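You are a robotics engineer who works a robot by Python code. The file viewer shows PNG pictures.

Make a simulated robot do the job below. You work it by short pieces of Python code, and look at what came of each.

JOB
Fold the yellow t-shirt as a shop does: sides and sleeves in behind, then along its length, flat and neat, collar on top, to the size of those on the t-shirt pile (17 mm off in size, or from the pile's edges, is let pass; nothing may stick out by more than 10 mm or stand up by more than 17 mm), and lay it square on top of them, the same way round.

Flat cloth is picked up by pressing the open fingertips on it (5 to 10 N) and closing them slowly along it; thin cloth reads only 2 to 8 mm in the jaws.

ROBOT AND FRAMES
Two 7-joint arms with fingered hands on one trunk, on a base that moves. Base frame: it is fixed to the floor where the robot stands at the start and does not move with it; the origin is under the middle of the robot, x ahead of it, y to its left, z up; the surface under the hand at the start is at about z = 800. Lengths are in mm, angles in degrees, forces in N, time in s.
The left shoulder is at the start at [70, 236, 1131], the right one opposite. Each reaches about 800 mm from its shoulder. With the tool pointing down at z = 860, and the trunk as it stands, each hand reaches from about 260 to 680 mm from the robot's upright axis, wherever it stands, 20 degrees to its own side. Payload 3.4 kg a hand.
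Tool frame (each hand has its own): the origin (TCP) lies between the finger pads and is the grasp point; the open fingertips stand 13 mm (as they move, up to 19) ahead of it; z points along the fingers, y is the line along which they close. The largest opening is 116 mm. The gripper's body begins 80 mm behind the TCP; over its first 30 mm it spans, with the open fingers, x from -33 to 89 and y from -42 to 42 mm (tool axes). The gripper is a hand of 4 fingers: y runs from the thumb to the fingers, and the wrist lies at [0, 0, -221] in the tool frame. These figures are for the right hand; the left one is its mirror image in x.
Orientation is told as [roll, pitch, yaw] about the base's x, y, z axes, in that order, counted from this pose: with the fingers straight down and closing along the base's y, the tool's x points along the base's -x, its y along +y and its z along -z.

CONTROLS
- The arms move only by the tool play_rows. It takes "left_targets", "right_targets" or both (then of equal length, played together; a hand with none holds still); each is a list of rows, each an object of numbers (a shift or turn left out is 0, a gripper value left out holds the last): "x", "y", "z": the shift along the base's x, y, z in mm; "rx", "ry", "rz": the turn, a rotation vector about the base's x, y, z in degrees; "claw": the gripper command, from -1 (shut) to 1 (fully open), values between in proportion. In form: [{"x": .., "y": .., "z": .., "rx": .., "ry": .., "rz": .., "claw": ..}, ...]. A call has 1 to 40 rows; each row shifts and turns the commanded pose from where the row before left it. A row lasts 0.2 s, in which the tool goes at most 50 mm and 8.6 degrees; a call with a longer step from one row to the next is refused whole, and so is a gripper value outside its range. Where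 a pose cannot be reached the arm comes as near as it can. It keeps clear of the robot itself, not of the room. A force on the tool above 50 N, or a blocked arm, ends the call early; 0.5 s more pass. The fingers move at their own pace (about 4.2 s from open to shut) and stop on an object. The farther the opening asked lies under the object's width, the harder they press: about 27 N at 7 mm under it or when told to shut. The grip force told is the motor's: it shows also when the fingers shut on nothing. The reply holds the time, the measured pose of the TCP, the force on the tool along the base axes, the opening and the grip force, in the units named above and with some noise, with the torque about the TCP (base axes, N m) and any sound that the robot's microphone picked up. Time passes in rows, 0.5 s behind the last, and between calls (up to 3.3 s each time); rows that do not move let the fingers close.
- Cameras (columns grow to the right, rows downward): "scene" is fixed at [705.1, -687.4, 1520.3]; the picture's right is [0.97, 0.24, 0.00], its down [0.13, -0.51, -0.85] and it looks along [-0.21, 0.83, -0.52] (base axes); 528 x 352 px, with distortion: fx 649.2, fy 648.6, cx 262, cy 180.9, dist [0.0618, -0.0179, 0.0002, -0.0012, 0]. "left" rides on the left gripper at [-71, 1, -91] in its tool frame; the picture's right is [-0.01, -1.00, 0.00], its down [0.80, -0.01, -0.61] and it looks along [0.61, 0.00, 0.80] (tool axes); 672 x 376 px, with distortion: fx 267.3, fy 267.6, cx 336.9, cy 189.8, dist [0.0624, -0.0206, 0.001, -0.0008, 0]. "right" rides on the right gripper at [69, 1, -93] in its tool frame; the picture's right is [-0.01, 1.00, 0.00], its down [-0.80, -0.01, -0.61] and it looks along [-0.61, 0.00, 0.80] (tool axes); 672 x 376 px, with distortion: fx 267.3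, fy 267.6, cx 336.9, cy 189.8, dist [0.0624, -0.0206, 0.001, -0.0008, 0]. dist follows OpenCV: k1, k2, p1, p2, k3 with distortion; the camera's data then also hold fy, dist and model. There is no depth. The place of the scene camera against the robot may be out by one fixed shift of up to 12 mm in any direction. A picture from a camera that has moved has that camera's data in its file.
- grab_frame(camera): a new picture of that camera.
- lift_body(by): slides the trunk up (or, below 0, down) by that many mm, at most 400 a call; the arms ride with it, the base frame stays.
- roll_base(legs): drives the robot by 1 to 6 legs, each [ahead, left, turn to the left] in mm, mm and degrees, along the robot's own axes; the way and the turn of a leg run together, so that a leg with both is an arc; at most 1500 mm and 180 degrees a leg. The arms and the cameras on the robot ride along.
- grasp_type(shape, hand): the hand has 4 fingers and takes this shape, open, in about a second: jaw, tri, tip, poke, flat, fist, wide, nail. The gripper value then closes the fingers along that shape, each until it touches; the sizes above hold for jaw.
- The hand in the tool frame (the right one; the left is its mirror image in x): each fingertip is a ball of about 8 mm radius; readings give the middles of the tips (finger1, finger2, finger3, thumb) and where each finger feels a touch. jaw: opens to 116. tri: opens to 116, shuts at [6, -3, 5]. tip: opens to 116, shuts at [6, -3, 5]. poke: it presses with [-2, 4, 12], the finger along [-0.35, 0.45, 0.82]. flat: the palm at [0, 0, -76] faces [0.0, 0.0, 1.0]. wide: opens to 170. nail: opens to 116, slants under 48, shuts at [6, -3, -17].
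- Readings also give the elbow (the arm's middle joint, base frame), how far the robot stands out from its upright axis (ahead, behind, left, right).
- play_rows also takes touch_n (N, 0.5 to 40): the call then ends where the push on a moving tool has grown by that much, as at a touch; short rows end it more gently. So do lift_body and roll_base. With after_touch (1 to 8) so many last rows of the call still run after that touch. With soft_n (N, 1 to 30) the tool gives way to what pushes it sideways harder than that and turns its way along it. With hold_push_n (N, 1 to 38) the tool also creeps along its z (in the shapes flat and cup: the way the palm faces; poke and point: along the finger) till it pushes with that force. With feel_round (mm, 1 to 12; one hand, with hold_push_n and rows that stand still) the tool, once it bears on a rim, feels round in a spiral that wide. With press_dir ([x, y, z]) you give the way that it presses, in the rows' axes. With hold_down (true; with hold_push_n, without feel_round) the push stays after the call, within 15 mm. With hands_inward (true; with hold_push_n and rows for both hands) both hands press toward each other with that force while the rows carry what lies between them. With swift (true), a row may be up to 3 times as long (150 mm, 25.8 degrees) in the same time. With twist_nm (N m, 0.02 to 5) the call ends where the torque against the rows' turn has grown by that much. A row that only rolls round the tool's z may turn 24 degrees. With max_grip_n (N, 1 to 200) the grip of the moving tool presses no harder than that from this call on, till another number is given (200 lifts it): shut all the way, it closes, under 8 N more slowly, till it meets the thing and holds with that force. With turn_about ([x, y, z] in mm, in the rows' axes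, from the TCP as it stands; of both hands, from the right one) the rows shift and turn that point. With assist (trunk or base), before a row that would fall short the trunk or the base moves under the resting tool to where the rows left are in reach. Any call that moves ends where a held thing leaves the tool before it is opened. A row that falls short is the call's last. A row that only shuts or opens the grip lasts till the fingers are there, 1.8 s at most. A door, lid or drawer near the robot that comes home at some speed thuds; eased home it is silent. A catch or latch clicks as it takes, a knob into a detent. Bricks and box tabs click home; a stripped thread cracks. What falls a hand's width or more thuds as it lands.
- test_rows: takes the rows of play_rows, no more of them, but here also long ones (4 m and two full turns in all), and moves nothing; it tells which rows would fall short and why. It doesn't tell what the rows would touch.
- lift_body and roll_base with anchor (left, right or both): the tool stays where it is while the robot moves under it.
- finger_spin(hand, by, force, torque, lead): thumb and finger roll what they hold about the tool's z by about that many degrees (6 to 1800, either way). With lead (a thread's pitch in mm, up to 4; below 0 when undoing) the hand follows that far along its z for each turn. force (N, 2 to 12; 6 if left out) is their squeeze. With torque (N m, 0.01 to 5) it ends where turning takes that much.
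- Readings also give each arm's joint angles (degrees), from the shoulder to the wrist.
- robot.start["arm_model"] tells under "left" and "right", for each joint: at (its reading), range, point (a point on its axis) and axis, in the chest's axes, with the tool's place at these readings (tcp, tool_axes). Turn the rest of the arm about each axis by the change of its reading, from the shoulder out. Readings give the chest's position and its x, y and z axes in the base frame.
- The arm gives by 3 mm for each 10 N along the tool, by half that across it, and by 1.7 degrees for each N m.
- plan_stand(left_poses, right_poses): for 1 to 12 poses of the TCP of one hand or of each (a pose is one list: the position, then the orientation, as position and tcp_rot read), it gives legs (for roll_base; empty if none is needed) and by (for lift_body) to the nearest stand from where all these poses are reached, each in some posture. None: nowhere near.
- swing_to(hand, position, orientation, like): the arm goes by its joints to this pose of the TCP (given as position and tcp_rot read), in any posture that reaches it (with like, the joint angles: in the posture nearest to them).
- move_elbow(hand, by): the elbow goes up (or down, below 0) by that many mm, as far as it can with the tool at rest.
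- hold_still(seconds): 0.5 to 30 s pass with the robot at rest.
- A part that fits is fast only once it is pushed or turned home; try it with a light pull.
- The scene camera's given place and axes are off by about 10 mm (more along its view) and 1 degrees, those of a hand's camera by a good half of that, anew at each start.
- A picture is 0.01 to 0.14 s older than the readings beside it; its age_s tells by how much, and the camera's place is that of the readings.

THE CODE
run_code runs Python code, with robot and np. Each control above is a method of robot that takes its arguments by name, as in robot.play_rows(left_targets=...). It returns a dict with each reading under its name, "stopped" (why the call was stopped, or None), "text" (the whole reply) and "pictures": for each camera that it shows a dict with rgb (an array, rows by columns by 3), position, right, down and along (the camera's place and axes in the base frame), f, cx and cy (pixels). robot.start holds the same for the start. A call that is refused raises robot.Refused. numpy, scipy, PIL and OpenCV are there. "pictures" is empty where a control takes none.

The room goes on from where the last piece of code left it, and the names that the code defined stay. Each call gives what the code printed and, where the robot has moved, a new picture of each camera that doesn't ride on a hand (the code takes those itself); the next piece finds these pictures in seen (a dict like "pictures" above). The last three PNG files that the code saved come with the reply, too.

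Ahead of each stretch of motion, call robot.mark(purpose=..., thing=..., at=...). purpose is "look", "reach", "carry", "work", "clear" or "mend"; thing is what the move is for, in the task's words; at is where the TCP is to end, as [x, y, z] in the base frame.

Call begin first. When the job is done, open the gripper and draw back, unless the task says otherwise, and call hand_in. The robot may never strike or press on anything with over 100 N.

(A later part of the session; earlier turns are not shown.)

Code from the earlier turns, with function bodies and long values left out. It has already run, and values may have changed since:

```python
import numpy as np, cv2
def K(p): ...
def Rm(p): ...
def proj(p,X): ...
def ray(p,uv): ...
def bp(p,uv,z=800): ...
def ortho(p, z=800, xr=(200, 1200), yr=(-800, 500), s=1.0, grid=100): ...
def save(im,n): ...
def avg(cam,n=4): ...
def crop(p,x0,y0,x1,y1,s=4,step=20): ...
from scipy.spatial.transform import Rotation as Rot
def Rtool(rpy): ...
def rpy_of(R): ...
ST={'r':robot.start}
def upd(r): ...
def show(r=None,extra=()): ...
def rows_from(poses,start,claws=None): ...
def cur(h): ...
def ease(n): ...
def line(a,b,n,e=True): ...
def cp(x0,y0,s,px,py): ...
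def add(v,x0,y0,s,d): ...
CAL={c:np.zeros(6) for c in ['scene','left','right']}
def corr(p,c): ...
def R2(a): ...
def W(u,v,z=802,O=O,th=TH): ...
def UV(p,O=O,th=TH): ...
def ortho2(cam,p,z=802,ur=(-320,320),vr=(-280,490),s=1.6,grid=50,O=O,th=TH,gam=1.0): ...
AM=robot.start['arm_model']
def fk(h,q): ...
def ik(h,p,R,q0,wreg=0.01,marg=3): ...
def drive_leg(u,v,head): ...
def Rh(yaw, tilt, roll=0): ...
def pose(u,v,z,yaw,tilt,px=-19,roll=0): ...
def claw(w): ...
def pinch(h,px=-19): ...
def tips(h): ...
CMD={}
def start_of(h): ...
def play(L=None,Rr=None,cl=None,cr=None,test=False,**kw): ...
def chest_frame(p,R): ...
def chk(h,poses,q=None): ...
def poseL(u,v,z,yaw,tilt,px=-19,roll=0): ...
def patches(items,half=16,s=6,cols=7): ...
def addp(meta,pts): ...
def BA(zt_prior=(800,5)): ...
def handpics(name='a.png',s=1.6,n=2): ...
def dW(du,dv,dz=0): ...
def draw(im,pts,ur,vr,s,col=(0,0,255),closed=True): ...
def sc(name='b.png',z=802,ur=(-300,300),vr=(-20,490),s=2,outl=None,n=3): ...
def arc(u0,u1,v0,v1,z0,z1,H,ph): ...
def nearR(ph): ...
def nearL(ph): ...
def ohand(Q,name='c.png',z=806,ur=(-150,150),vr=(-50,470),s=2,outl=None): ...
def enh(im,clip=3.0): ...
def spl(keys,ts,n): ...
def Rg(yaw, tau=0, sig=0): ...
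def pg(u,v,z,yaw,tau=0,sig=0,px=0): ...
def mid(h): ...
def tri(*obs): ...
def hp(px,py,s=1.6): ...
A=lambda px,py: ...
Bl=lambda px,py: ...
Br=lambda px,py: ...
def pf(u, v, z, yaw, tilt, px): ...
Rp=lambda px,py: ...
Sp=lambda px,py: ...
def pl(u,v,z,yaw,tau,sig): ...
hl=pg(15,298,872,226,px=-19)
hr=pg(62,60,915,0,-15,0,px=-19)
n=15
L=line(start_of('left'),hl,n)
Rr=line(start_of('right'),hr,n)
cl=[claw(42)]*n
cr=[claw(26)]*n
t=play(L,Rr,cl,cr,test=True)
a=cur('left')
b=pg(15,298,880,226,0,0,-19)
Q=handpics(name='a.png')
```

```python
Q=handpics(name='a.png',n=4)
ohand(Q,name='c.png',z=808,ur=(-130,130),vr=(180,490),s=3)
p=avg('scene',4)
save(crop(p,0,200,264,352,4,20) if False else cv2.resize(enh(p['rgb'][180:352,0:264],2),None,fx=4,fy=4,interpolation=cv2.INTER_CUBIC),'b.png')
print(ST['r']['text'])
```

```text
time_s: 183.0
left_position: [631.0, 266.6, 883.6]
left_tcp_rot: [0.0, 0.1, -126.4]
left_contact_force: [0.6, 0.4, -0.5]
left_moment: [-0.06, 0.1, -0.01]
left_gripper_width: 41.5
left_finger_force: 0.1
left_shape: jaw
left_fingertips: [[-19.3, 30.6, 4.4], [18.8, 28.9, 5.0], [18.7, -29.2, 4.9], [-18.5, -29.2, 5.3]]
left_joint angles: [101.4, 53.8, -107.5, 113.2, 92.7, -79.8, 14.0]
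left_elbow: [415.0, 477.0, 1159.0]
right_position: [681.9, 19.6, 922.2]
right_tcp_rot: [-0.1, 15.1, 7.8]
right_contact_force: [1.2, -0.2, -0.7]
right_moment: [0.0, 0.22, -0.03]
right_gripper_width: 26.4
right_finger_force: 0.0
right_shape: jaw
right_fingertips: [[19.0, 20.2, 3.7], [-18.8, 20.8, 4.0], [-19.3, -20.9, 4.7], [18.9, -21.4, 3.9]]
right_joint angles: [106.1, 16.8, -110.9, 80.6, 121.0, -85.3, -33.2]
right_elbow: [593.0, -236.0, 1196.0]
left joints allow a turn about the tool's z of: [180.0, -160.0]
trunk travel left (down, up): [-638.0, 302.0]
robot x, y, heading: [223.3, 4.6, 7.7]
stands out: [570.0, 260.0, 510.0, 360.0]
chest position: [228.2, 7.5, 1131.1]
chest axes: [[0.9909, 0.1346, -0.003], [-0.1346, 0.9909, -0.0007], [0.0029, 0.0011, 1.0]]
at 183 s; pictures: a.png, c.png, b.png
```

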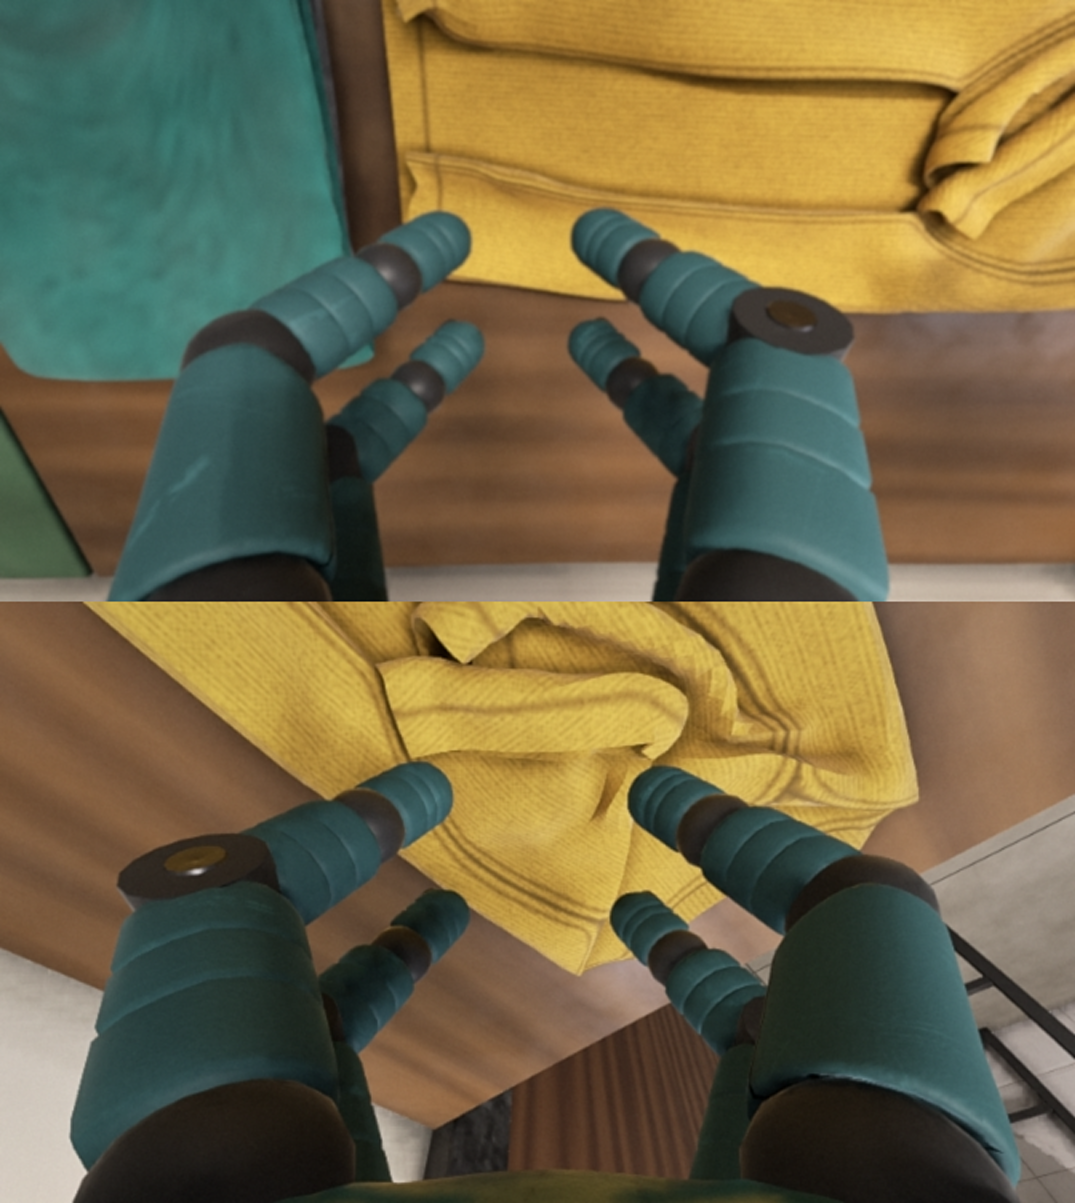

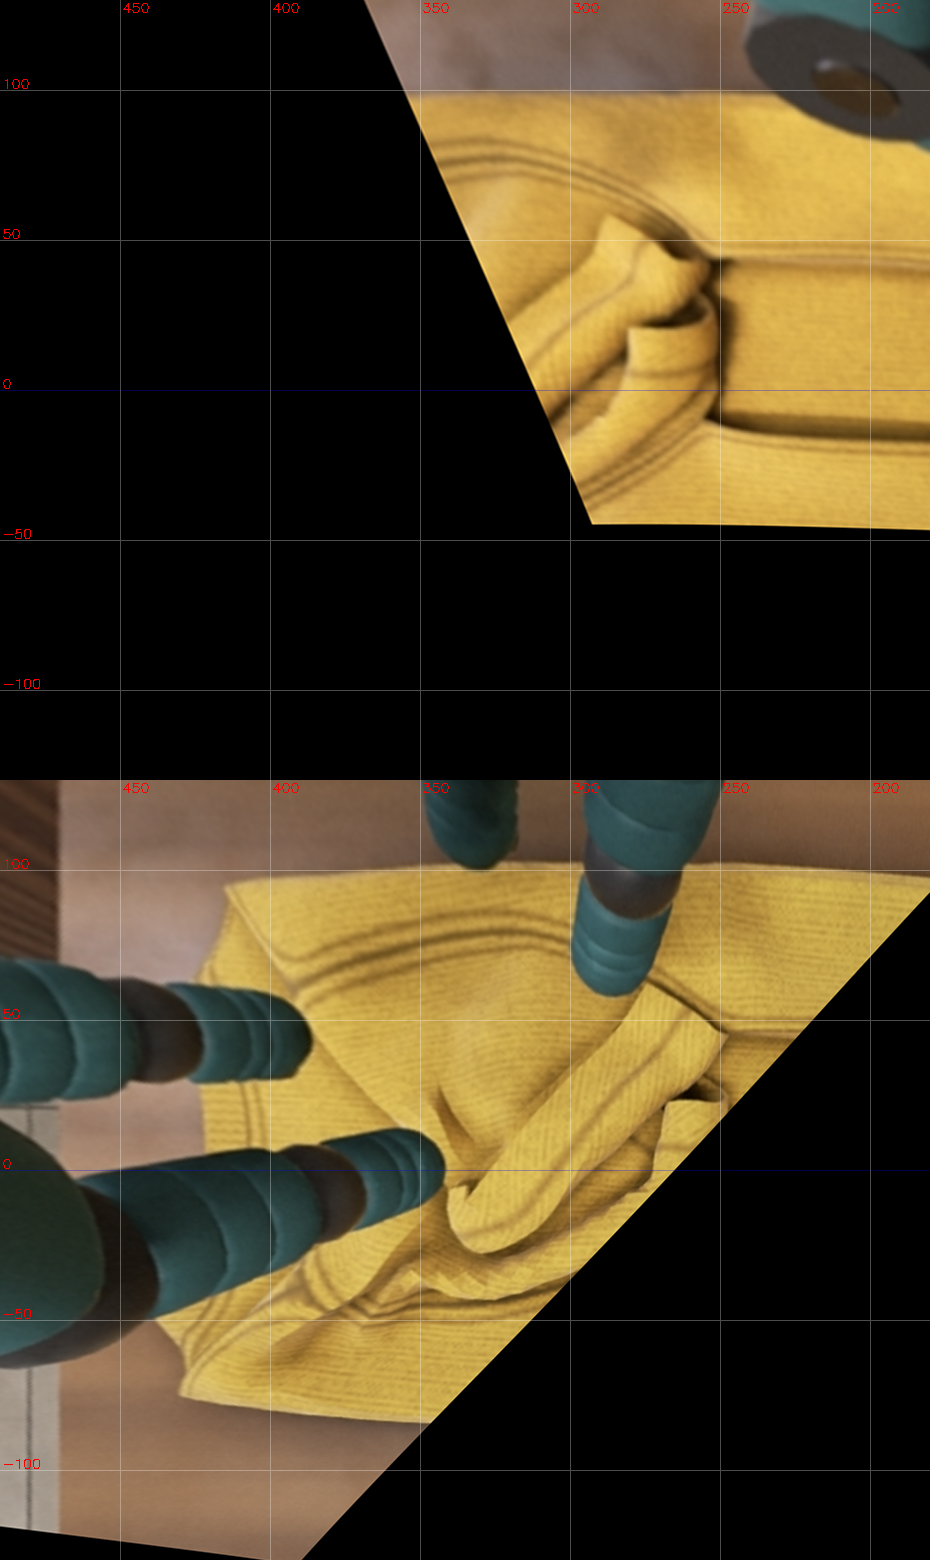

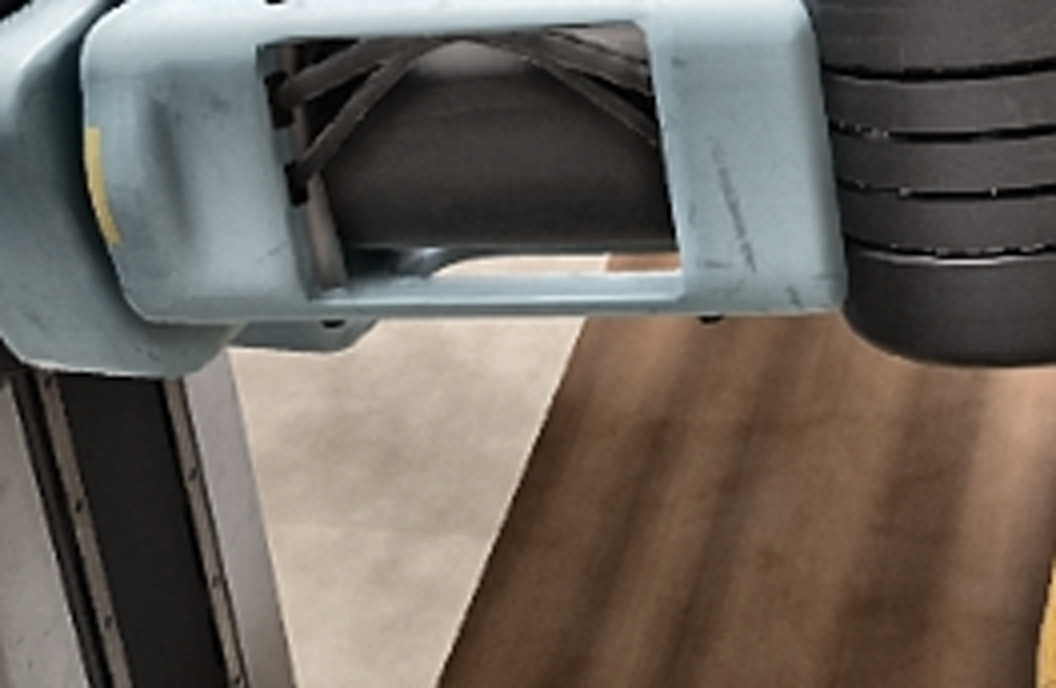

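```python
print(tri(('right',Q['right'],hp(946,236)),('left',Q['left'],hp(410,757))))
print(tri(('right',Q['right'],hp(988,162)),('left',Q['left'],hp(466,662))))
ps=corr(p,CAL['scene'])
for px in [(229/4,180+350/4),(296/4,180+685/4),(180/4,180+380/4),(243/4,180+685/4),(45/4,180+380/4),(120/4,180+685/4)]:
    d=ray(ps,px)[0]; o=ps['position']
    out=[]
    for vv in (40,108,180):
        a=UV(o); b=UV(o+d*1000); t=(vv-a[1])/(b[1]-a[1]); out.append((a+(b-a)*t).round(0).tolist())
    print(np.round(px),out)
def cf2(p,R,base,lift=0):
    u,v,hd=base; C=Rot.from_euler('z',hd,degrees=True).as_matrix()
    c=np.r_[W(u,v)[:2],1131+lift]+C@[5.2,2.3,0]
    return C.T@(p-c),C.T@R
def chk2(h,poses,base,q=None,lift=0):
    q=np.array(ST['r'][h+'_joint angles']) if q is None else np.array(q,float)
    out=[]
    for p_,R in poses:
        pc,Rc=cf2(p_,R,base,lift); q,e=ik(h,pc,Rc,q)
        wr=pc+Rc@[0,0,-221.]; sh=np.array([67,236 if h=='left' else -236,0])
        out.append((q.round().astype(int).tolist(),round(e,1),int(np.linalg.norm(wr-sh))))
    return out
print(AM['right']['range'],AM['left']['range'])
print(UV(np.r_[ST['r']['robot x, y, heading'][:2],0]))
for base in [(-411,108,7.7),(-340,108,7.7),(-340,150,7.7),(-340,150,25)]:
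    print(base)
    for v in (30,200,280,340,400):
        print('  ',v,chk2('right',[pg(80,v,815,0,-15,0,-19)],base),chk2('left',[pg(-75,v,815,180,15,0,-19)],base))
```

```text
([59.0, 273.2, 808.9], [2.8, 2.8])
([19.3, 267.8, 820.3], [0.2, 0.2])
[ 57. 268.] [[-376.0, 40.0, 920.0], [-411.0, 108.0, 861.0], [-449.0, 180.0, 798.0]]
[ 74. 351.] [[-376.0, 40.0, 759.0], [-411.0, 108.0, 683.0], [-449.0, 180.0, 603.0]]
[ 45. 275.] [[-395.0, 40.0, 905.0], [-433.0, 108.0, 845.0], [-473.0, 180.0, 780.0]]
[ 61. 351.] [[-396.0, 40.0, 757.0], [-434.0, 108.0, 681.0], [-474.0, 180.0, 600.0]]
[ 11. 275.] [[-444.0, 40.0, 901.0], [-486.0, 108.0, 840.0], [-531.0, 180.0, 775.0]]
[ 30. 351.] [[-444.0, 40.0, 752.0], [-487.0, 108.0, 676.0], [-532.0, 180.0, 594.0]]
[[-66.0, 170.0], [-23.0, 147.0], [-147.0, 147.0], [2.0, 144.0], [-164.0, 164.0], [-115.0, 115.0], [-172.0, 172.0]] [[-66.0, 170.0], [-23.0, 147.0], [-147.0, 147.0], [2.0, 144.0], [-164.0, 164.0], [-115.0, 115.0], [-172.0, 172.0]]
[-411.37724059  108.49601632    0.        ]
(-411, 108, 7.7)
   30 [([96, 17, -116, 74, 115, -77, -40], np.float64(0.0), 494)] [([93, -1, -108, 105, 73, -76, 20], np.float64(0.0), 397)]
   200 [([85, -20, -110, 31, 115, -87, -42], np.float64(0.0), 571)] [([95, 37, -115, 134, 62, -74, 13], np.float64(0.0), 282)]
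   280 [([78, -20, -90, 38, 92, -83, -32], np.float64(35.5), 620)] [([97, 58, -120, 141, 58, -71, 0], np.float64(0.0), 250)]
   340 [([77, -20, -90, 43, 91, -74, -27], np.float64(66.1), 661)] [([102, 73, -125, 141, 60, -68, -16], np.float64(5.1), 241)]
   400 [([76, -20, -90, 47, 88, -66, -22], np.float64(99.1), 704)] [([94, 90, -117, 141, 59, -67, -33], np.float64(0.8), 247)]
(-340, 108, 7.7)
   30 [([100, 24, -118, 96, 112, -71, -27], np.float64(0.0), 429)] [([92, -5, -108, 114, 71, -81, 33], np.float64(0.0), 362)]
   200 [([93, -8, -113, 66, 118, -76, -24], np.float64(0.0), 515)] [([95, 30, -117, 141, 63, -79, 26], np.float64(12.9), 230)]
   280 [([76, -20, -90, 48, 91, -87, -22], np.float64(12.4), 569)] [([118, 37, -140, 141, 74, -59, 12], np.float64(40.7), 189)]
   340 [([76, -20, -90, 52, 90, -78, -18], np.float64(45.7), 613)] [([119, 66, -144, 141, 72, -64, -15], np.float64(49.1), 178)]
   400 [([74, -20, -90, 55, 87, -69, -15], np.float64(80.7), 660)] [([122, 101, -144, 141, 68, -74, -46], np.float64(43.0), 185)]
(-340, 150, 7.7)
   30 [([101, 31, -120, 100, 110, -72, -31], np.float64(0.0), 415)] [([92, -13, -107, 105, 74, -80, 31], np.float64(0.0), 399)]
   200 [([95, 0, -114, 76, 117, -74, -23], np.float64(0.0), 490)] [([92, 23, -113, 139, 61, -81, 31], np.float64(0.0), 258)]
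   280 [([91, -17, -113, 54, 119, -78, -26], np.float64(0.0), 540)] [([105, 33, -125, 141, 68, -71, 21], np.float64(27.9), 208)]
   340 [([76, -20, -90, 49, 91, -85, -21], np.float64(22.2), 582)] [([121, 41, -144, 141, 75, -57, 6], np.float64(44.6), 184)]
   400 [([75, -20, -90, 53, 89, -76, -17], np.float64(56.0), 627)] [([119, 77, -144, 141, 71, -67, -25], np.float64(48.8), 178)]
(-340, 150, 25)
   30 [([106, 61, -126, 119, 101, -72, -23], np.float64(0.0), 345)] [([49, -20, -90, 95, 37, -104, -2], np.float64(6.9), 442)]
   200 [([101, 26, -120, 99, 113, -66, -11], np.float64(0.0), 419)] [([93, 7, -110, 126, 65, -76, 17], np.float64(0.0), 315)]
   280 [([97, 11, -116, 82, 117, -69, -11], np.float64(0.0), 472)] [([94, 26, -114, 136, 61, -73, 9], np.float64(0.0), 271)]
   340 [([94, -2, -114, 66, 120, -73, -14], np.float64(0.0), 516)] [([96, 42, -118, 141, 58, -70, -2], np.float64(0.0), 251)]
   400 [([88, -18, -113, 39, 121, -80, -21], np.float64(0.0), 563)] [([100, 57, -122, 141, 60, -66, -16], np.float64(3.3), 244)]
at 183 s; pictures: none, as the robot has not moved
```

```python
def keysLF(tl=15,tr=-12,vend=305,sg=0):
    Ls=[pg(-85,50,812,180,tl,7,-19),pg(-83,25,920,180,tl,10,-19),pg(-80,-10,1010,180,tl,15,-19),pg(-75,90,1000,180,tl,5,-19),pg(-70,200,925,180,tl,sg,-19),pg(-66,vend,825,180,tl,sg,-19)]
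    Rs=[pg(63,50,812,0,tr,7,-19),pg(65,25,920,0,tr,10,-19),pg(68,-10,1010,0,tr,15,-19),pg(73,90,1000,0,tr,5,-19),pg(78,200,925,0,tr,sg,-19),pg(82,vend,825,0,tr,sg,-19)]
    return Ls,Rs
Ls,Rs=keysLF()
res=[]
for bu in (-400,-370,-340):
  for bv in (40,80,120):
    for hd in (8,16,24,32):
        a=chk2('left',Ls,(bu,bv,hd)); b=chk2('right',Rs,(bu,bv,hd))
        res.append((round(max(x[1] for x in a)+max(x[1] for x in b),1),(bu,bv,hd),[float(x[1]) for x in a],[float(x[1]) for x in b]))
res.sort(key=lambda x:x[0])
for x in res[:14]: print(x)
bb=res[0][1]
for x in chk2('left',Ls,bb): print(x)
for x in chk2('right',Rs,bb): print(x)
```

```text
(np.float64(7.5), (-340, 40, 24), [0.0, 0.0, 0.0, 0.0, 3.3, 2.4], [0.0, 0.0, 0.0, 0.0, 0.0, 4.2])
(np.float64(11.8), (-370, 40, 24), [0.0, 0.0, 0.0, 0.0, 0.0, 0.0], [0.0, 0.0, 0.0, 0.0, 0.0, 11.8])
(np.float64(14.6), (-340, 40, 32), [0.0, 0.0, 14.6, 0.0, 0.0, 0.0], [0.0, 0.0, 0.0, 0.0, 0.0, 0.0])
(np.float64(17.6), (-370, 40, 32), [0.0, 0.0, 17.6, 0.0, 0.0, 0.0], [0.0, 0.0, 0.0, 0.0, 0.0, 0.0])
(np.float64(20.7), (-400, 40, 24), [0.0, 0.0, 0.0, 0.0, 0.0, 0.0], [0.0, 0.0, 0.0, 0.0, 0.0, 20.7])
(np.float64(21.1), (-340, 80, 24), [0.0, 0.0, 21.1, 0.0, 0.0, 2.0], [0.0, 0.0, 0.0, 0.0, 0.0, 0.0])
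(np.float64(21.3), (-400, 40, 32), [0.0, 0.0, 21.3, 0.0, 0.0, 0.0], [0.0, 0.0, 0.0, 0.0, 0.0, 0.0])
(np.float64(22.0), (-370, 80, 24), [0.0, 0.0, 22.0, 0.0, 0.0, 0.0], [0.0, 0.0, 0.0, 0.0, 0.0, 0.0])
(np.float64(22.1), (-370, 80, 16), [0.0, 0.0, 0.9, 0.0, 0.0, 5.1], [0.0, 0.0, 0.0, 0.0, 0.0, 17.0])
(np.float64(24.0), (-400, 80, 24), [0.0, 0.0, 23.7, 0.0, 0.0, 0.0], [0.0, 0.0, 0.0, 0.0, 0.0, 0.3])
(np.float64(25.3), (-370, 120, 16), [0.0, 0.0, 25.3, 0.0, 0.0, 0.6], [0.0, 0.0, 0.0, 0.0, 0.0, 0.0])
(np.float64(26.3), (-340, 120, 16), [0.0, 0.9, 26.3, 0.0, 0.0, 18.9], [0.0, 0.0, 0.0, 0.0, 0.0, 0.0])
(np.float64(26.8), (-400, 80, 16), [0.0, 0.0, 0.7, 0.0, 0.0, 0.0], [0.0, 0.0, 0.0, 0.0, 0.0, 26.1])
(np.float64(31.1), (-400, 120, 16), [0.0, 0.0, 25.3, 0.0, 0.0, 0.0], [0.0, 0.0, 0.0, 0.0, 0.0, 5.8])
([93, -8, -109, 117, 72, -83, 21], np.float64(0.0), 354)
([101, -11, -92, 112, 87, -96, 17], np.float64(0.0), 371)
([114, -20, -83, 96, 101, -103, 10], np.float64(0.0), 428)
([107, 9, -82, 124, 96, -97, 9], np.float64(0.0), 324)
([100, 40, -94, 141, 82, -85, -4], np.float64(3.3), 244)
([91, 64, -111, 141, 61, -71, -24], np.float64(2.4), 245)
([102, 39, -121, 114, 104, -59, -9], np.float64(0.0), 363)
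([114, 51, -114, 121, 114, -71, -12], np.float64(0.0), 334)
([122, 63, -107, 122, 124, -82, -17], np.float64(0.0), 330)
([119, 33, -106, 105, 126, -81, -8], np.float64(0.0), 397)
([108, 6, -109, 79, 123, -79, -8], np.float64(0.0), 480)
([79, -20, -90, 37, 93, -87, -17], np.float64(4.2), 571)
at 183 s; pictures: none, as the robot has not moved
```

```python
robot.mark(purpose='work',thing='sleeve cuffs of the yellow t-shirt (pat flat)',at=W(31,266,818).tolist())
a=start_of('left'); b=pg(31,265,850,180); c=pg(31,265,820,180)
L=line(a,b,9)+line(b,c,2)
cl=[claw(3)]*11
play(L=L,cl=cl,test=True)
r=play(L=L,cl=cl)
r=upd(robot.play_rows(left_targets=[{}]*6,hold_push_n=5,press_dir=[0,0,-1])); CMD.clear()
show(); print(tips('left').round(0))
r=play(L=line(cur('left'),pg(31,265,880,180),3))
Q=handpics(name='a.png')
```

```text
every row is in reach
left fingertips at the last pose, as now bent (base frame): [[625.0, 188.0, 819.0], [663.0, 194.0, 819.0], [655.0, 252.0, 819.0], [617.0, 247.0, 819.0]]
t 187.2 stopped None base [223.3, 4.6, 7.7] chest [228.0, 7.1, 1132.4]
  left [640.2, 220.8, 819.2] [0.2, 0.2, -171.9] F [0.2, 0.4, 2.8] w 3.2 g 0.0 q [93.0, 43.8, -109.7, 108.1, 86.3, -72.3, -25.1]
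  right [681.7, 19.3, 922.3] [-0.1, 15.1, 7.9] F [1.1, -0.3, -0.5] w 26.4 g 0.1 q [106.0, 16.8, -111.0, 80.7, 120.9, -85.1, -33.2]
[[ 12. 256. 814.]
 [ 51. 255. 814.]
 [ 50. 274. 816.]
 [ 12. 275. 815.]]
at 188 s; pictures: scene, a.png
```

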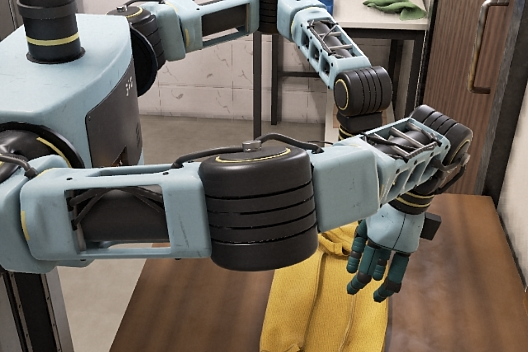

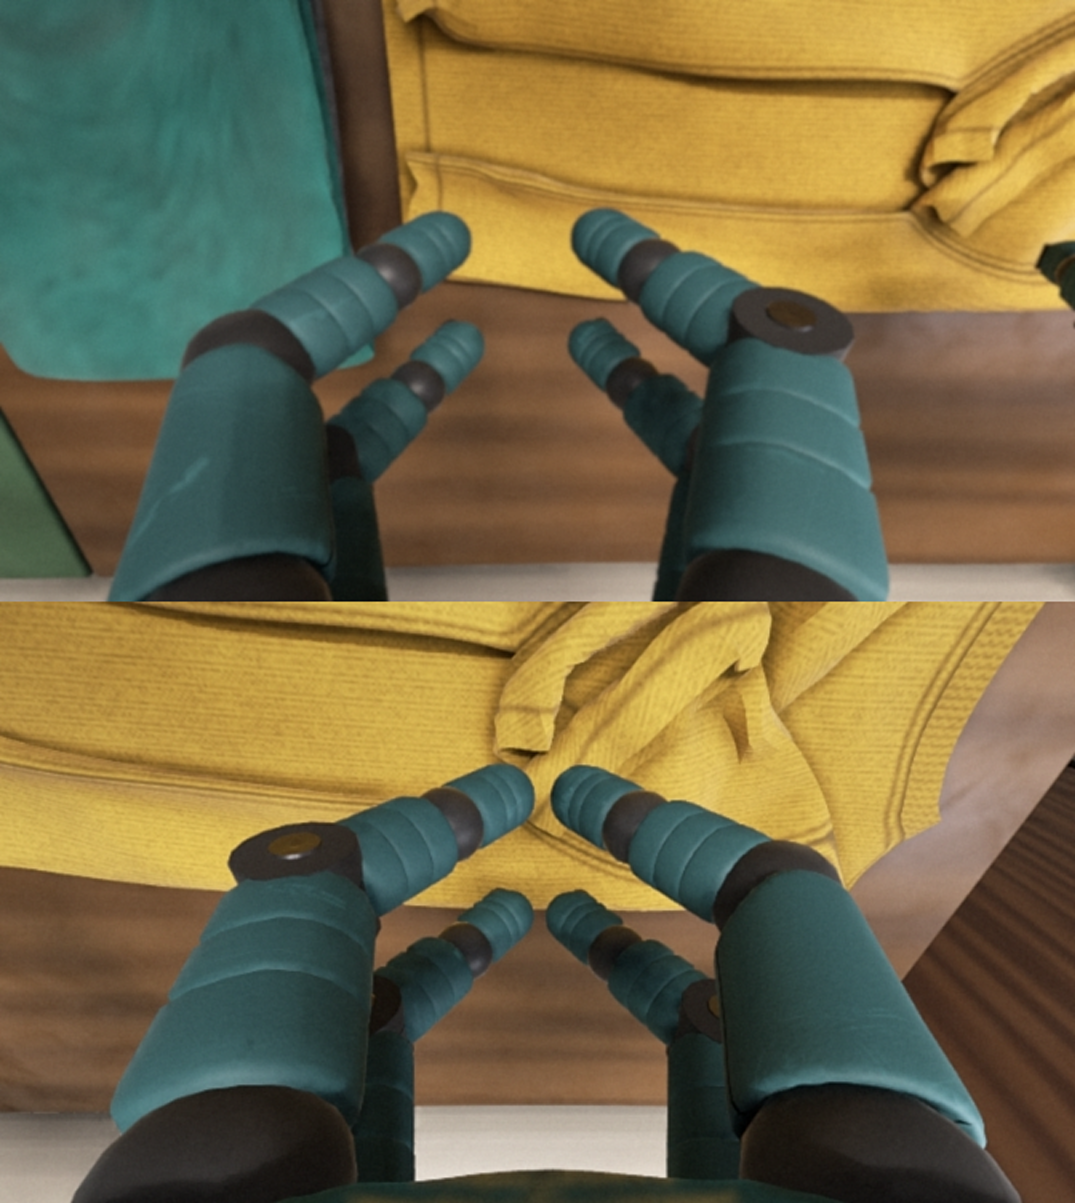

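```python
show(); print(tips('left').round(0)); print(tips('right').round(0))
Q=handpics(name='a.png',n=4)
ohand(Q,name='c.png',z=804,ur=(-130,130),vr=(-60,490),s=2)
print(tri(('right',Q['right'],hp(988,160)),('left',Q['left'],hp(552,750))))
```

```text
t 188.3 stopped None base [223.3, 4.6, 7.7] chest [228.3, 7.3, 1132.4]
  left [639.6, 220.0, 883.7] [-0.1, 0.2, -172.5] F [-0.4, 0.4, -0.3] w 3.7 g 0.1 q [98.6, 45.6, -104.4, 110.9, 92.4, -80.1, -25.9]
  right [682.0, 19.5, 922.2] [-0.1, 15.1, 7.9] F [1.0, -0.1, -1.1] w 26.4 g 0.0 q [106.0, 16.8, -111.0, 80.7, 120.9, -85.1, -33.2]
[[ 11. 255. 878.]
 [ 50. 254. 878.]
 [ 49. 275. 879.]
 [ 12. 275. 878.]]
[[ 26.  80. 924.]
 [ 62.  81. 913.]
 [ 62.  39. 913.]
 [ 26.  39. 923.]]
([19.2, 268.6, 819.2], [0.3, 0.3])
at 188 s; pictures: a.png, c.png
```

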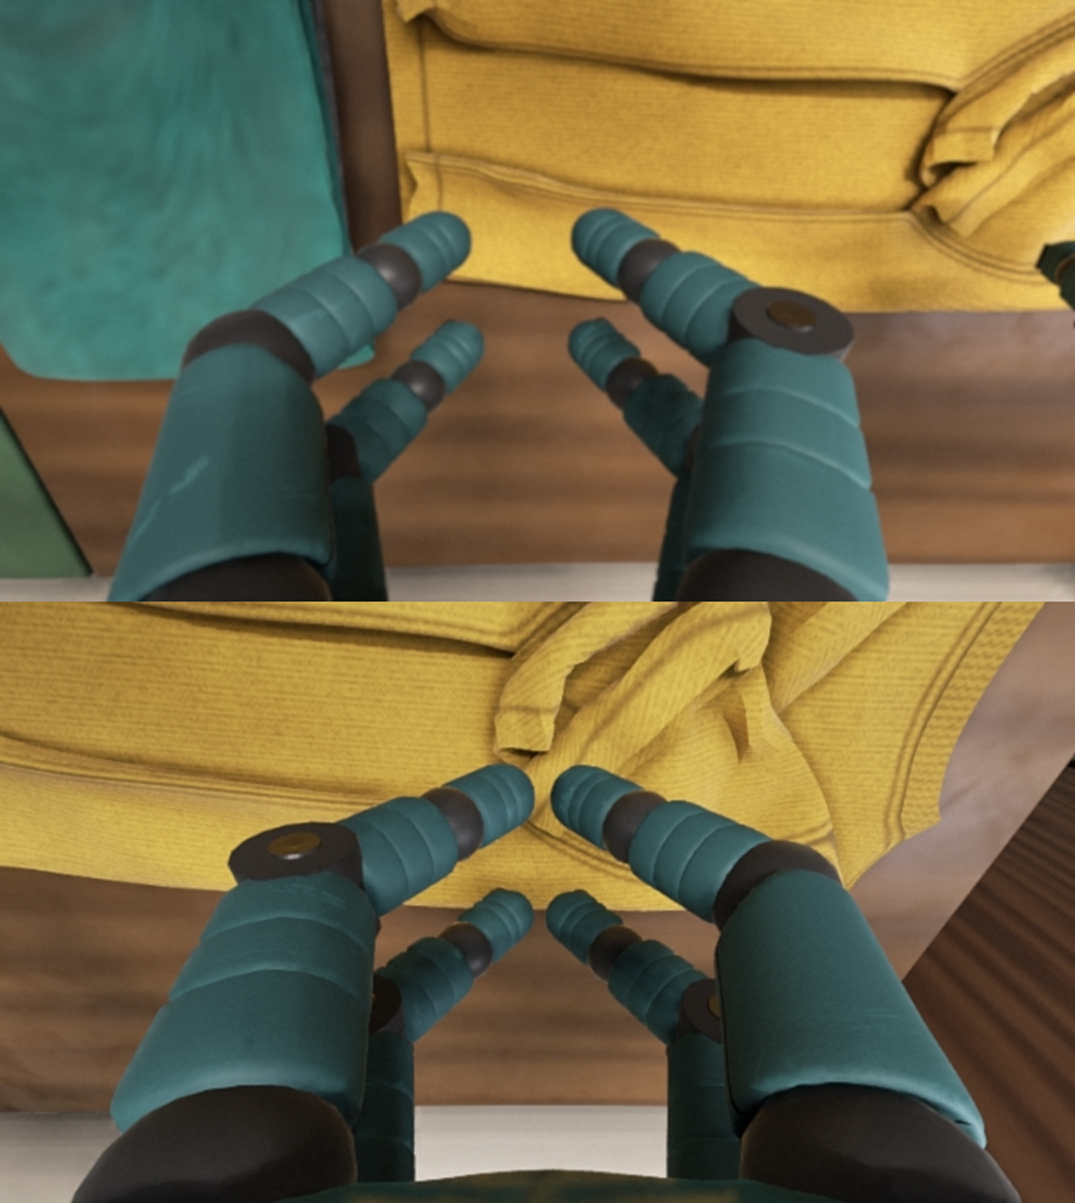

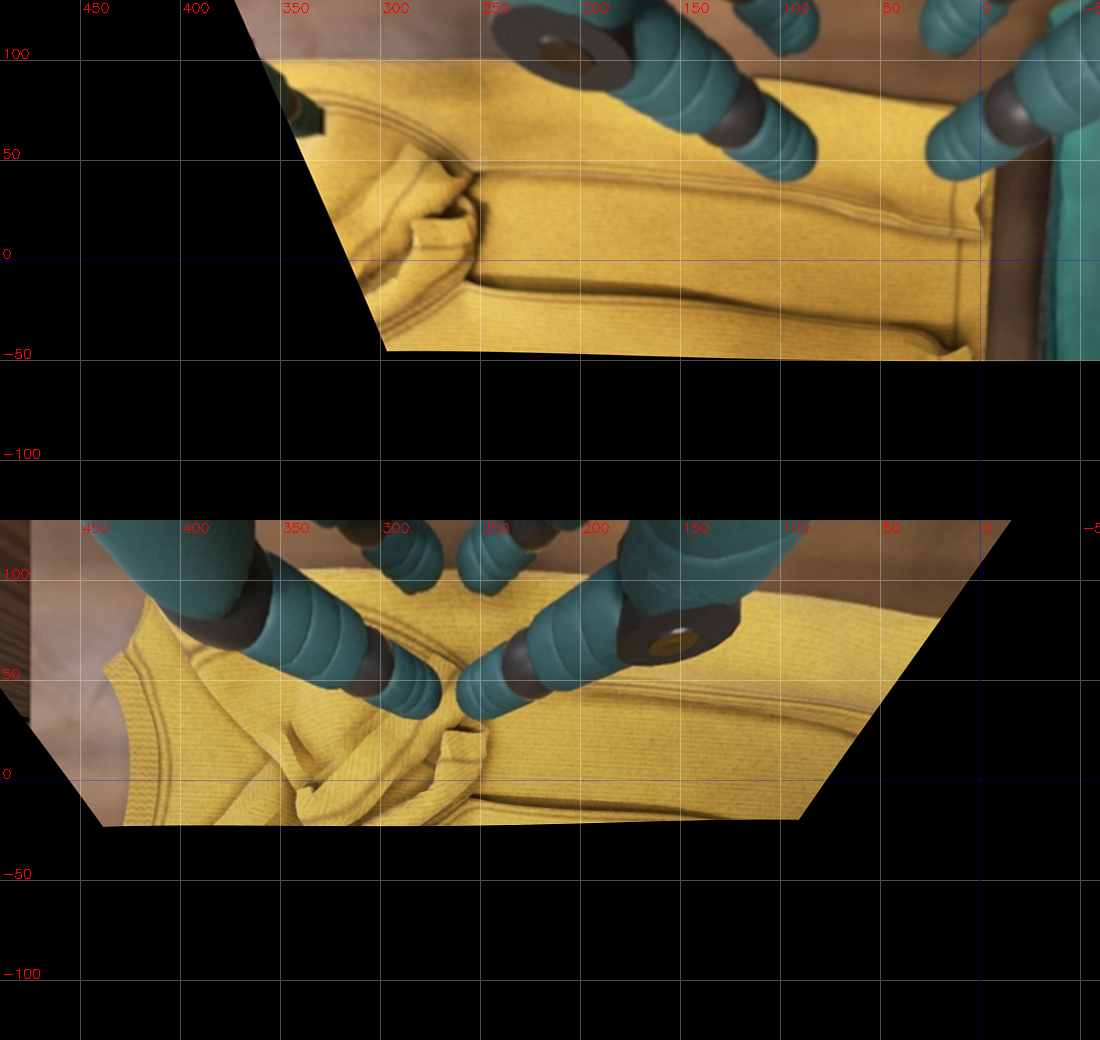

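```python
robot.mark(purpose='reach',thing='back of the neck of the yellow t-shirt',at=W(4,406,815).tolist())
leg=drive_leg(-365,50,26); print(leg)
r=upd(robot.roll_base(legs=[leg])); CMD.clear()
show(); print(UV(np.r_[r['robot x, y, heading'][:2],0]),mid('left'),mid('right'))
a=cur('left'); L=line(a,pg(4,406,850,180),5)+line(pg(4,406,850,180),pg(4,406,814,180),3)
play(L=L,test=True)
Q=handpics(name='a.png',n=3)
ohand(Q,name='c.png',z=802,ur=(-130,130),vr=(-60,490),s=2)
```

```text
[36.86871572372772, -65.27592476195044, 18.3]
t 190.1 stopped None base [277.6, -42.2, 26.0] chest [281.3, -41.4, 1132.4]
  left [604.6, 290.4, 883.5] [-0.1, 0.1, -154.1] F [-0.1, 0.5, 0.2] w 3.7 g 0.0 q [98.6, 45.6, -104.4, 110.8, 92.4, -80.2, -25.9]
  right [707.9, 112.7, 922.7] [-0.1, 15.1, 26.2] F [0.9, 0.3, -0.9] w 26.4 g 0.1 q [106.0, 16.9, -111.0, 80.8, 120.9, -85.2, -33.1]
[-364.02498149   54.67693459    0.        ] [  5.6 339.2 878.5] [ 82.2 148.5 917.9]
every row is in reach
left fingertips at the last pose, as now bent (base frame): [[576.0, 344.0, 814.0], [614.0, 349.0, 814.0], [611.0, 369.0, 815.0], [574.0, 363.0, 814.0]]
at 190 s; pictures: scene, a.png, c.png
```

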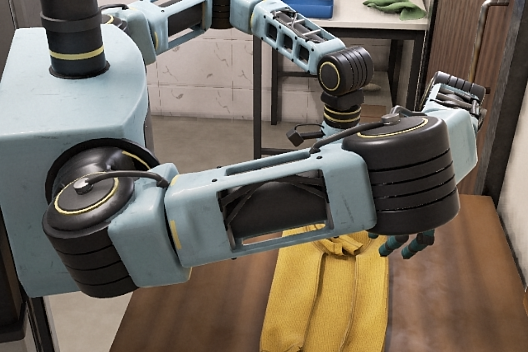

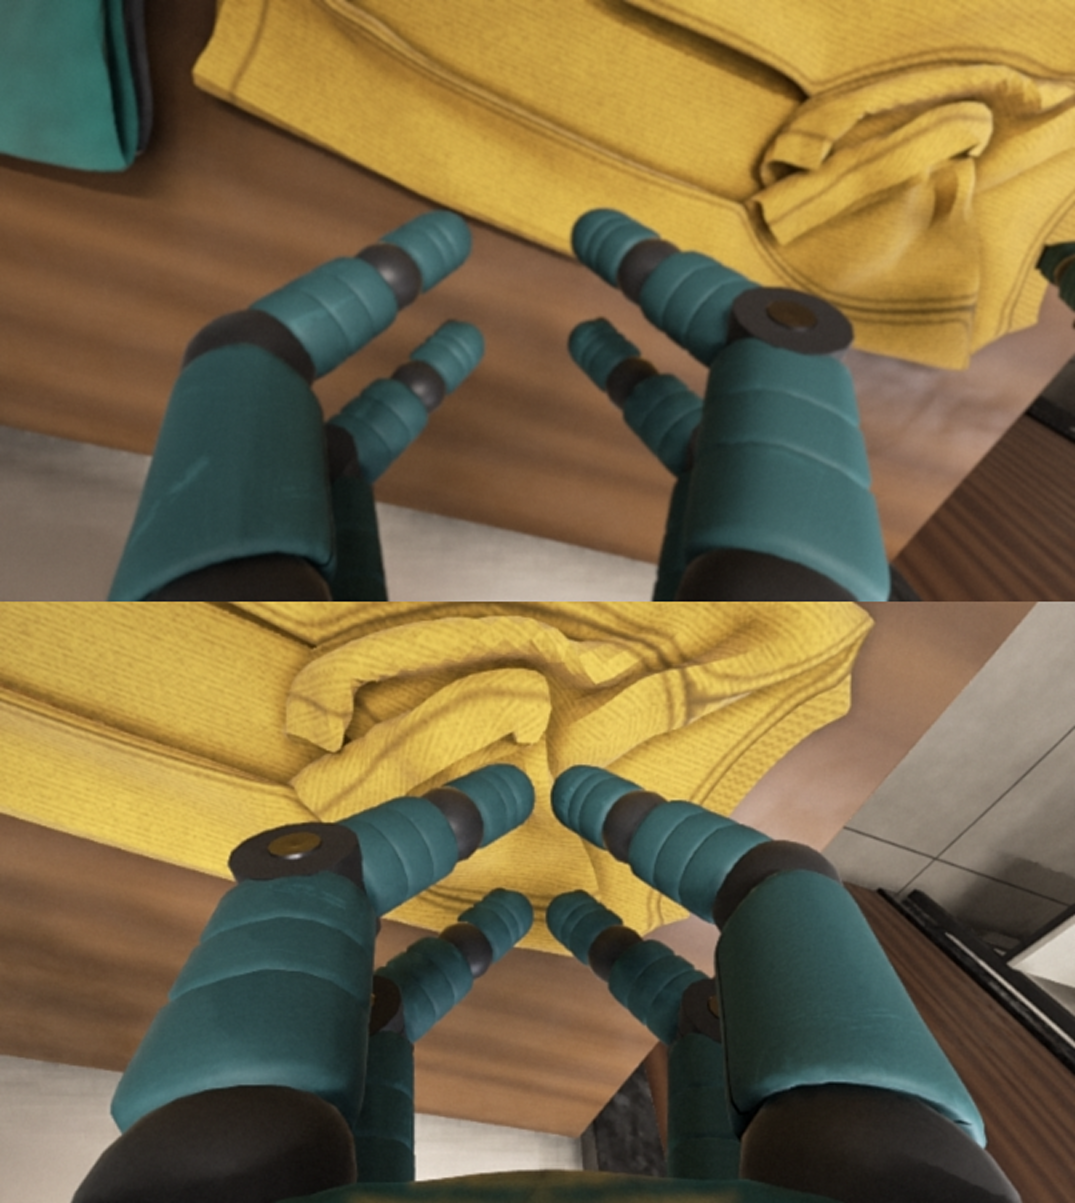

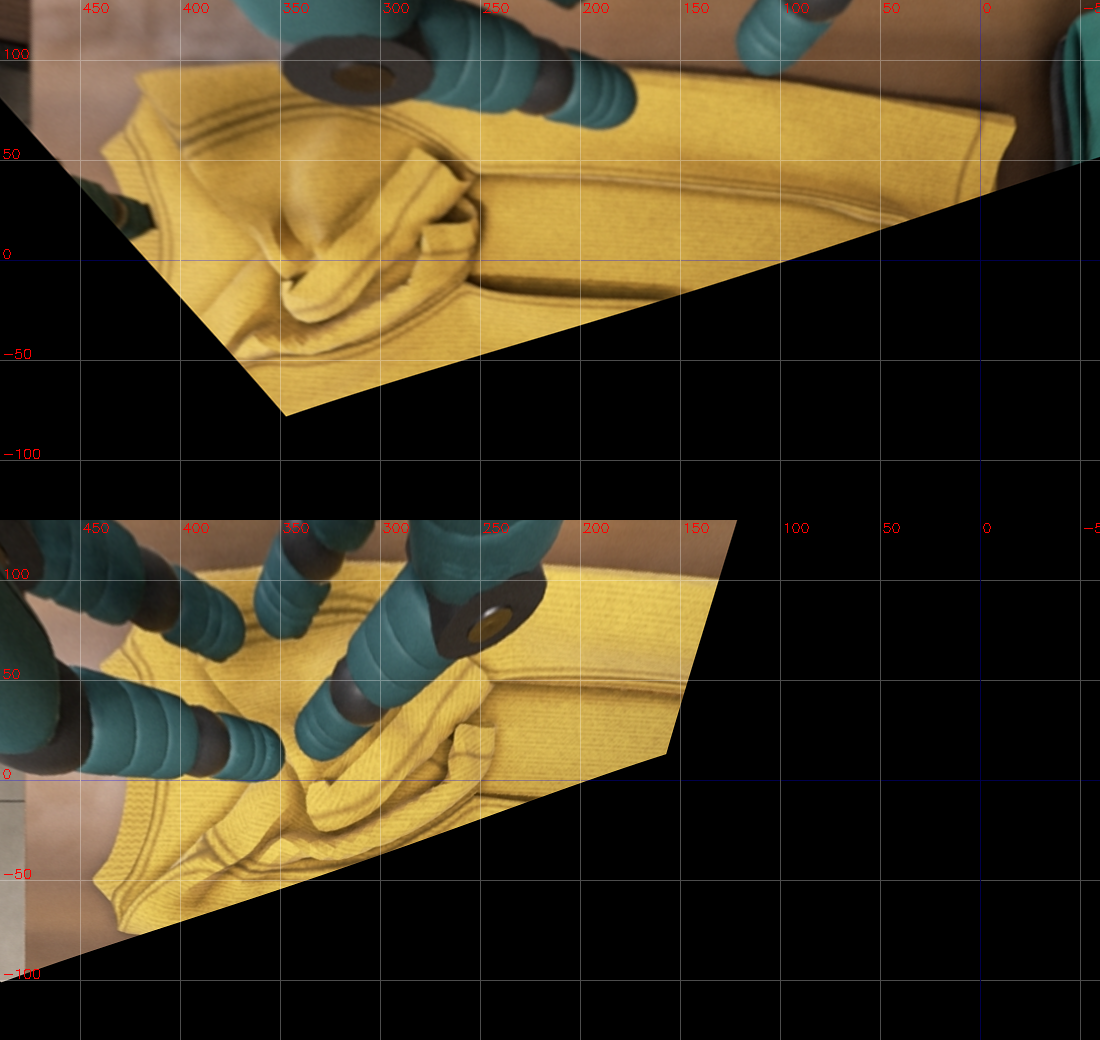

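```python
r=play(L=L)
robot.mark(purpose='work',thing='yellow t-shirt (slide it clear of the pile)',at=W(4,451,813).tolist())
rows=[{}]*4+[dW(0,d) for d in (3,7,9,9,8,6,3)]
r=upd(robot.play_rows(left_targets=rows,hold_push_n=3,press_dir=[0,0,-1])); CMD.clear()
show(); print(tips('left').round(0))
Q=handpics(name='a.png',n=3)
ohand(Q,name='c.png',z=804,ur=(-130,130),vr=(-60,490),s=2)
```

```text
t 194.7 stopped None base [277.6, -42.2, 26.0] chest [280.7, -41.4, 1132.1]
  left [587.6, 400.2, 814.8] [0.2, 0.2, -172.1] F [-0.2, -0.6, 2.0] w 3.6 g 0.0 q [91.4, 56.2, -108.3, 101.1, 87.4, -72.7, -63.0]
  right [707.7, 112.6, 922.9] [-0.1, 15.1, 26.2] F [0.8, 0.5, -1.0] w 26.4 g 0.1 q [106.1, 16.9, -110.9, 80.7, 121.0, -85.2, -33.2]
[[-15. 441. 810.]
 [ 23. 440. 810.]
 [ 22. 461. 810.]
 [-15. 460. 811.]]
at 195 s; pictures: scene, a.png, c.png
```

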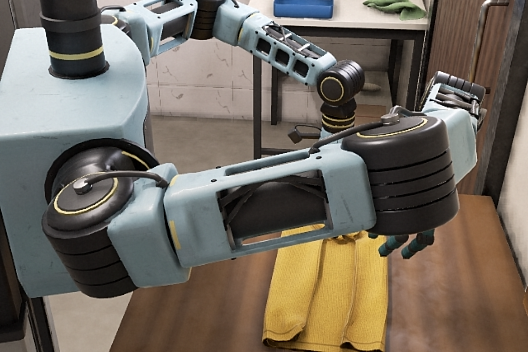

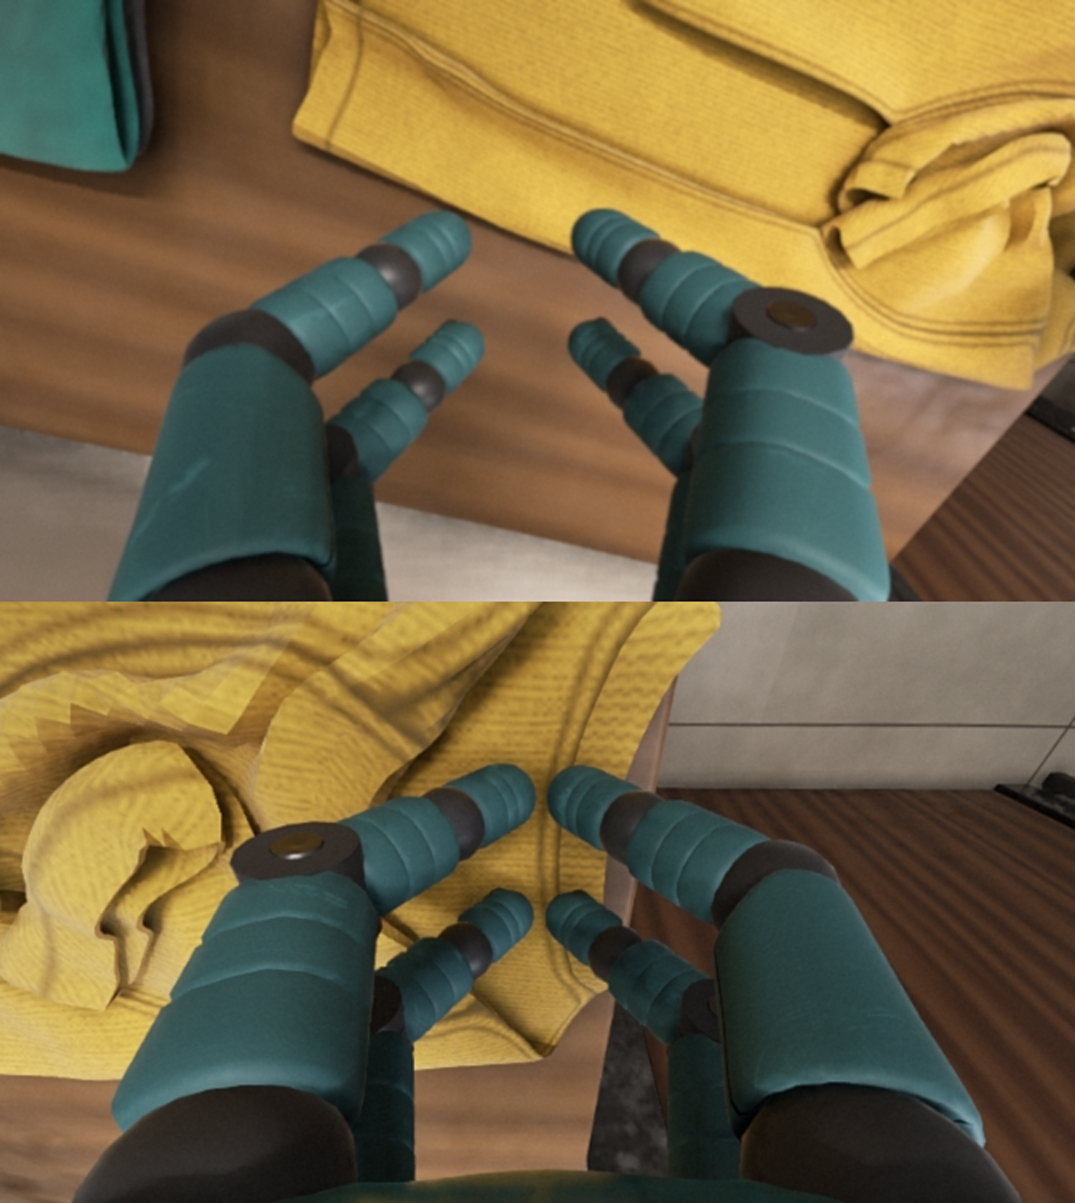

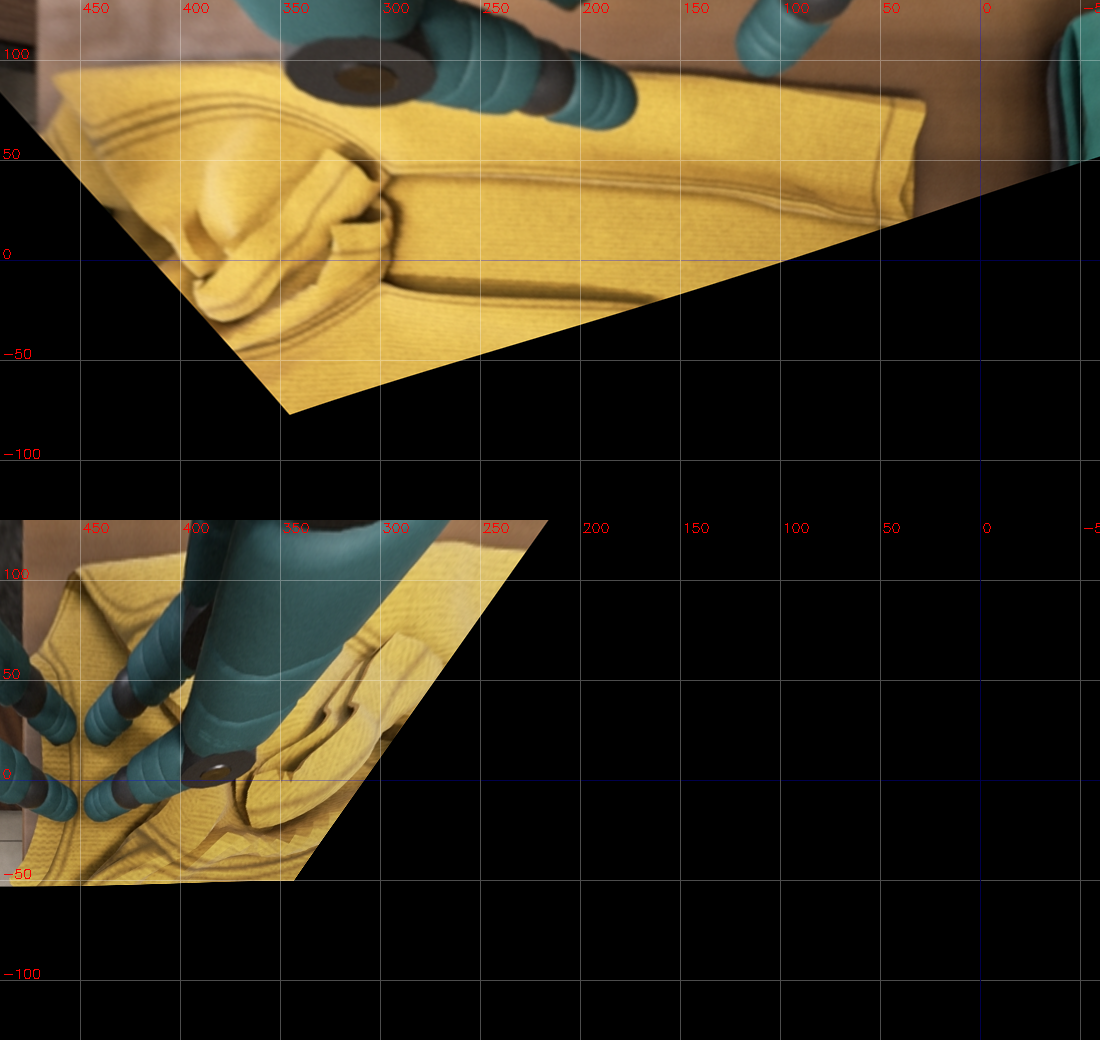

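```python
p=avg('scene',4); save(crop(p,240,290,420,352,6,20),'b.png')
hovL=pg(-83,52,862,180,15,7,-19); hovR=pg(66,48,862,0,-12,7,-19)
m0=mid('left')
K=spl([[m0[0]-19,m0[1],m0[2],0,0],[m0[0]-20,m0[1]-6,848,0,0],[-45,330,890,6,2],[-76,130,885,13,6],[-83,52,862,15,7]],[0,0.15,0.42,0.77,1],17)
L=[pg(k[0],k[1],k[2],180,k[3],k[4],-19) for k in K]
cl=[None,None]+[claw(28)]*15
Rr=[cur('right')]*3+line(cur('right'),hovR,14)
rows=rows_from(L,cur('left')); print(max(np.linalg.norm([x['x'],x['y'],x['z']]) for x in rows)); print(K[:4].round(0))
t=play(L,Rr,cl,[claw(28)]*17,test=True)
```

```text
35.001181871927564
[[-15. 451. 818.  -0.  -0.]
 [-15. 448. 837.  -0.  -0.]
 [-17. 439. 856.   0.   0.]
 [-22. 421. 870.   1.   0.]]
every row is in reach
left fingertips at the last pose, as now bent (base frame): [[558.0, -15.0, 860.0], [594.0, -11.0, 870.0], [591.0, 8.0, 873.0], [555.0, 3.0, 863.0]]
right fingertips at the last pose, as now bent (base frame): [[665.0, 25.0, 873.0], [702.0, 31.0, 866.0], [707.0, -10.0, 860.0], [671.0, -15.0, 868.0]]
at 195 s; pictures: scene, b.png
```

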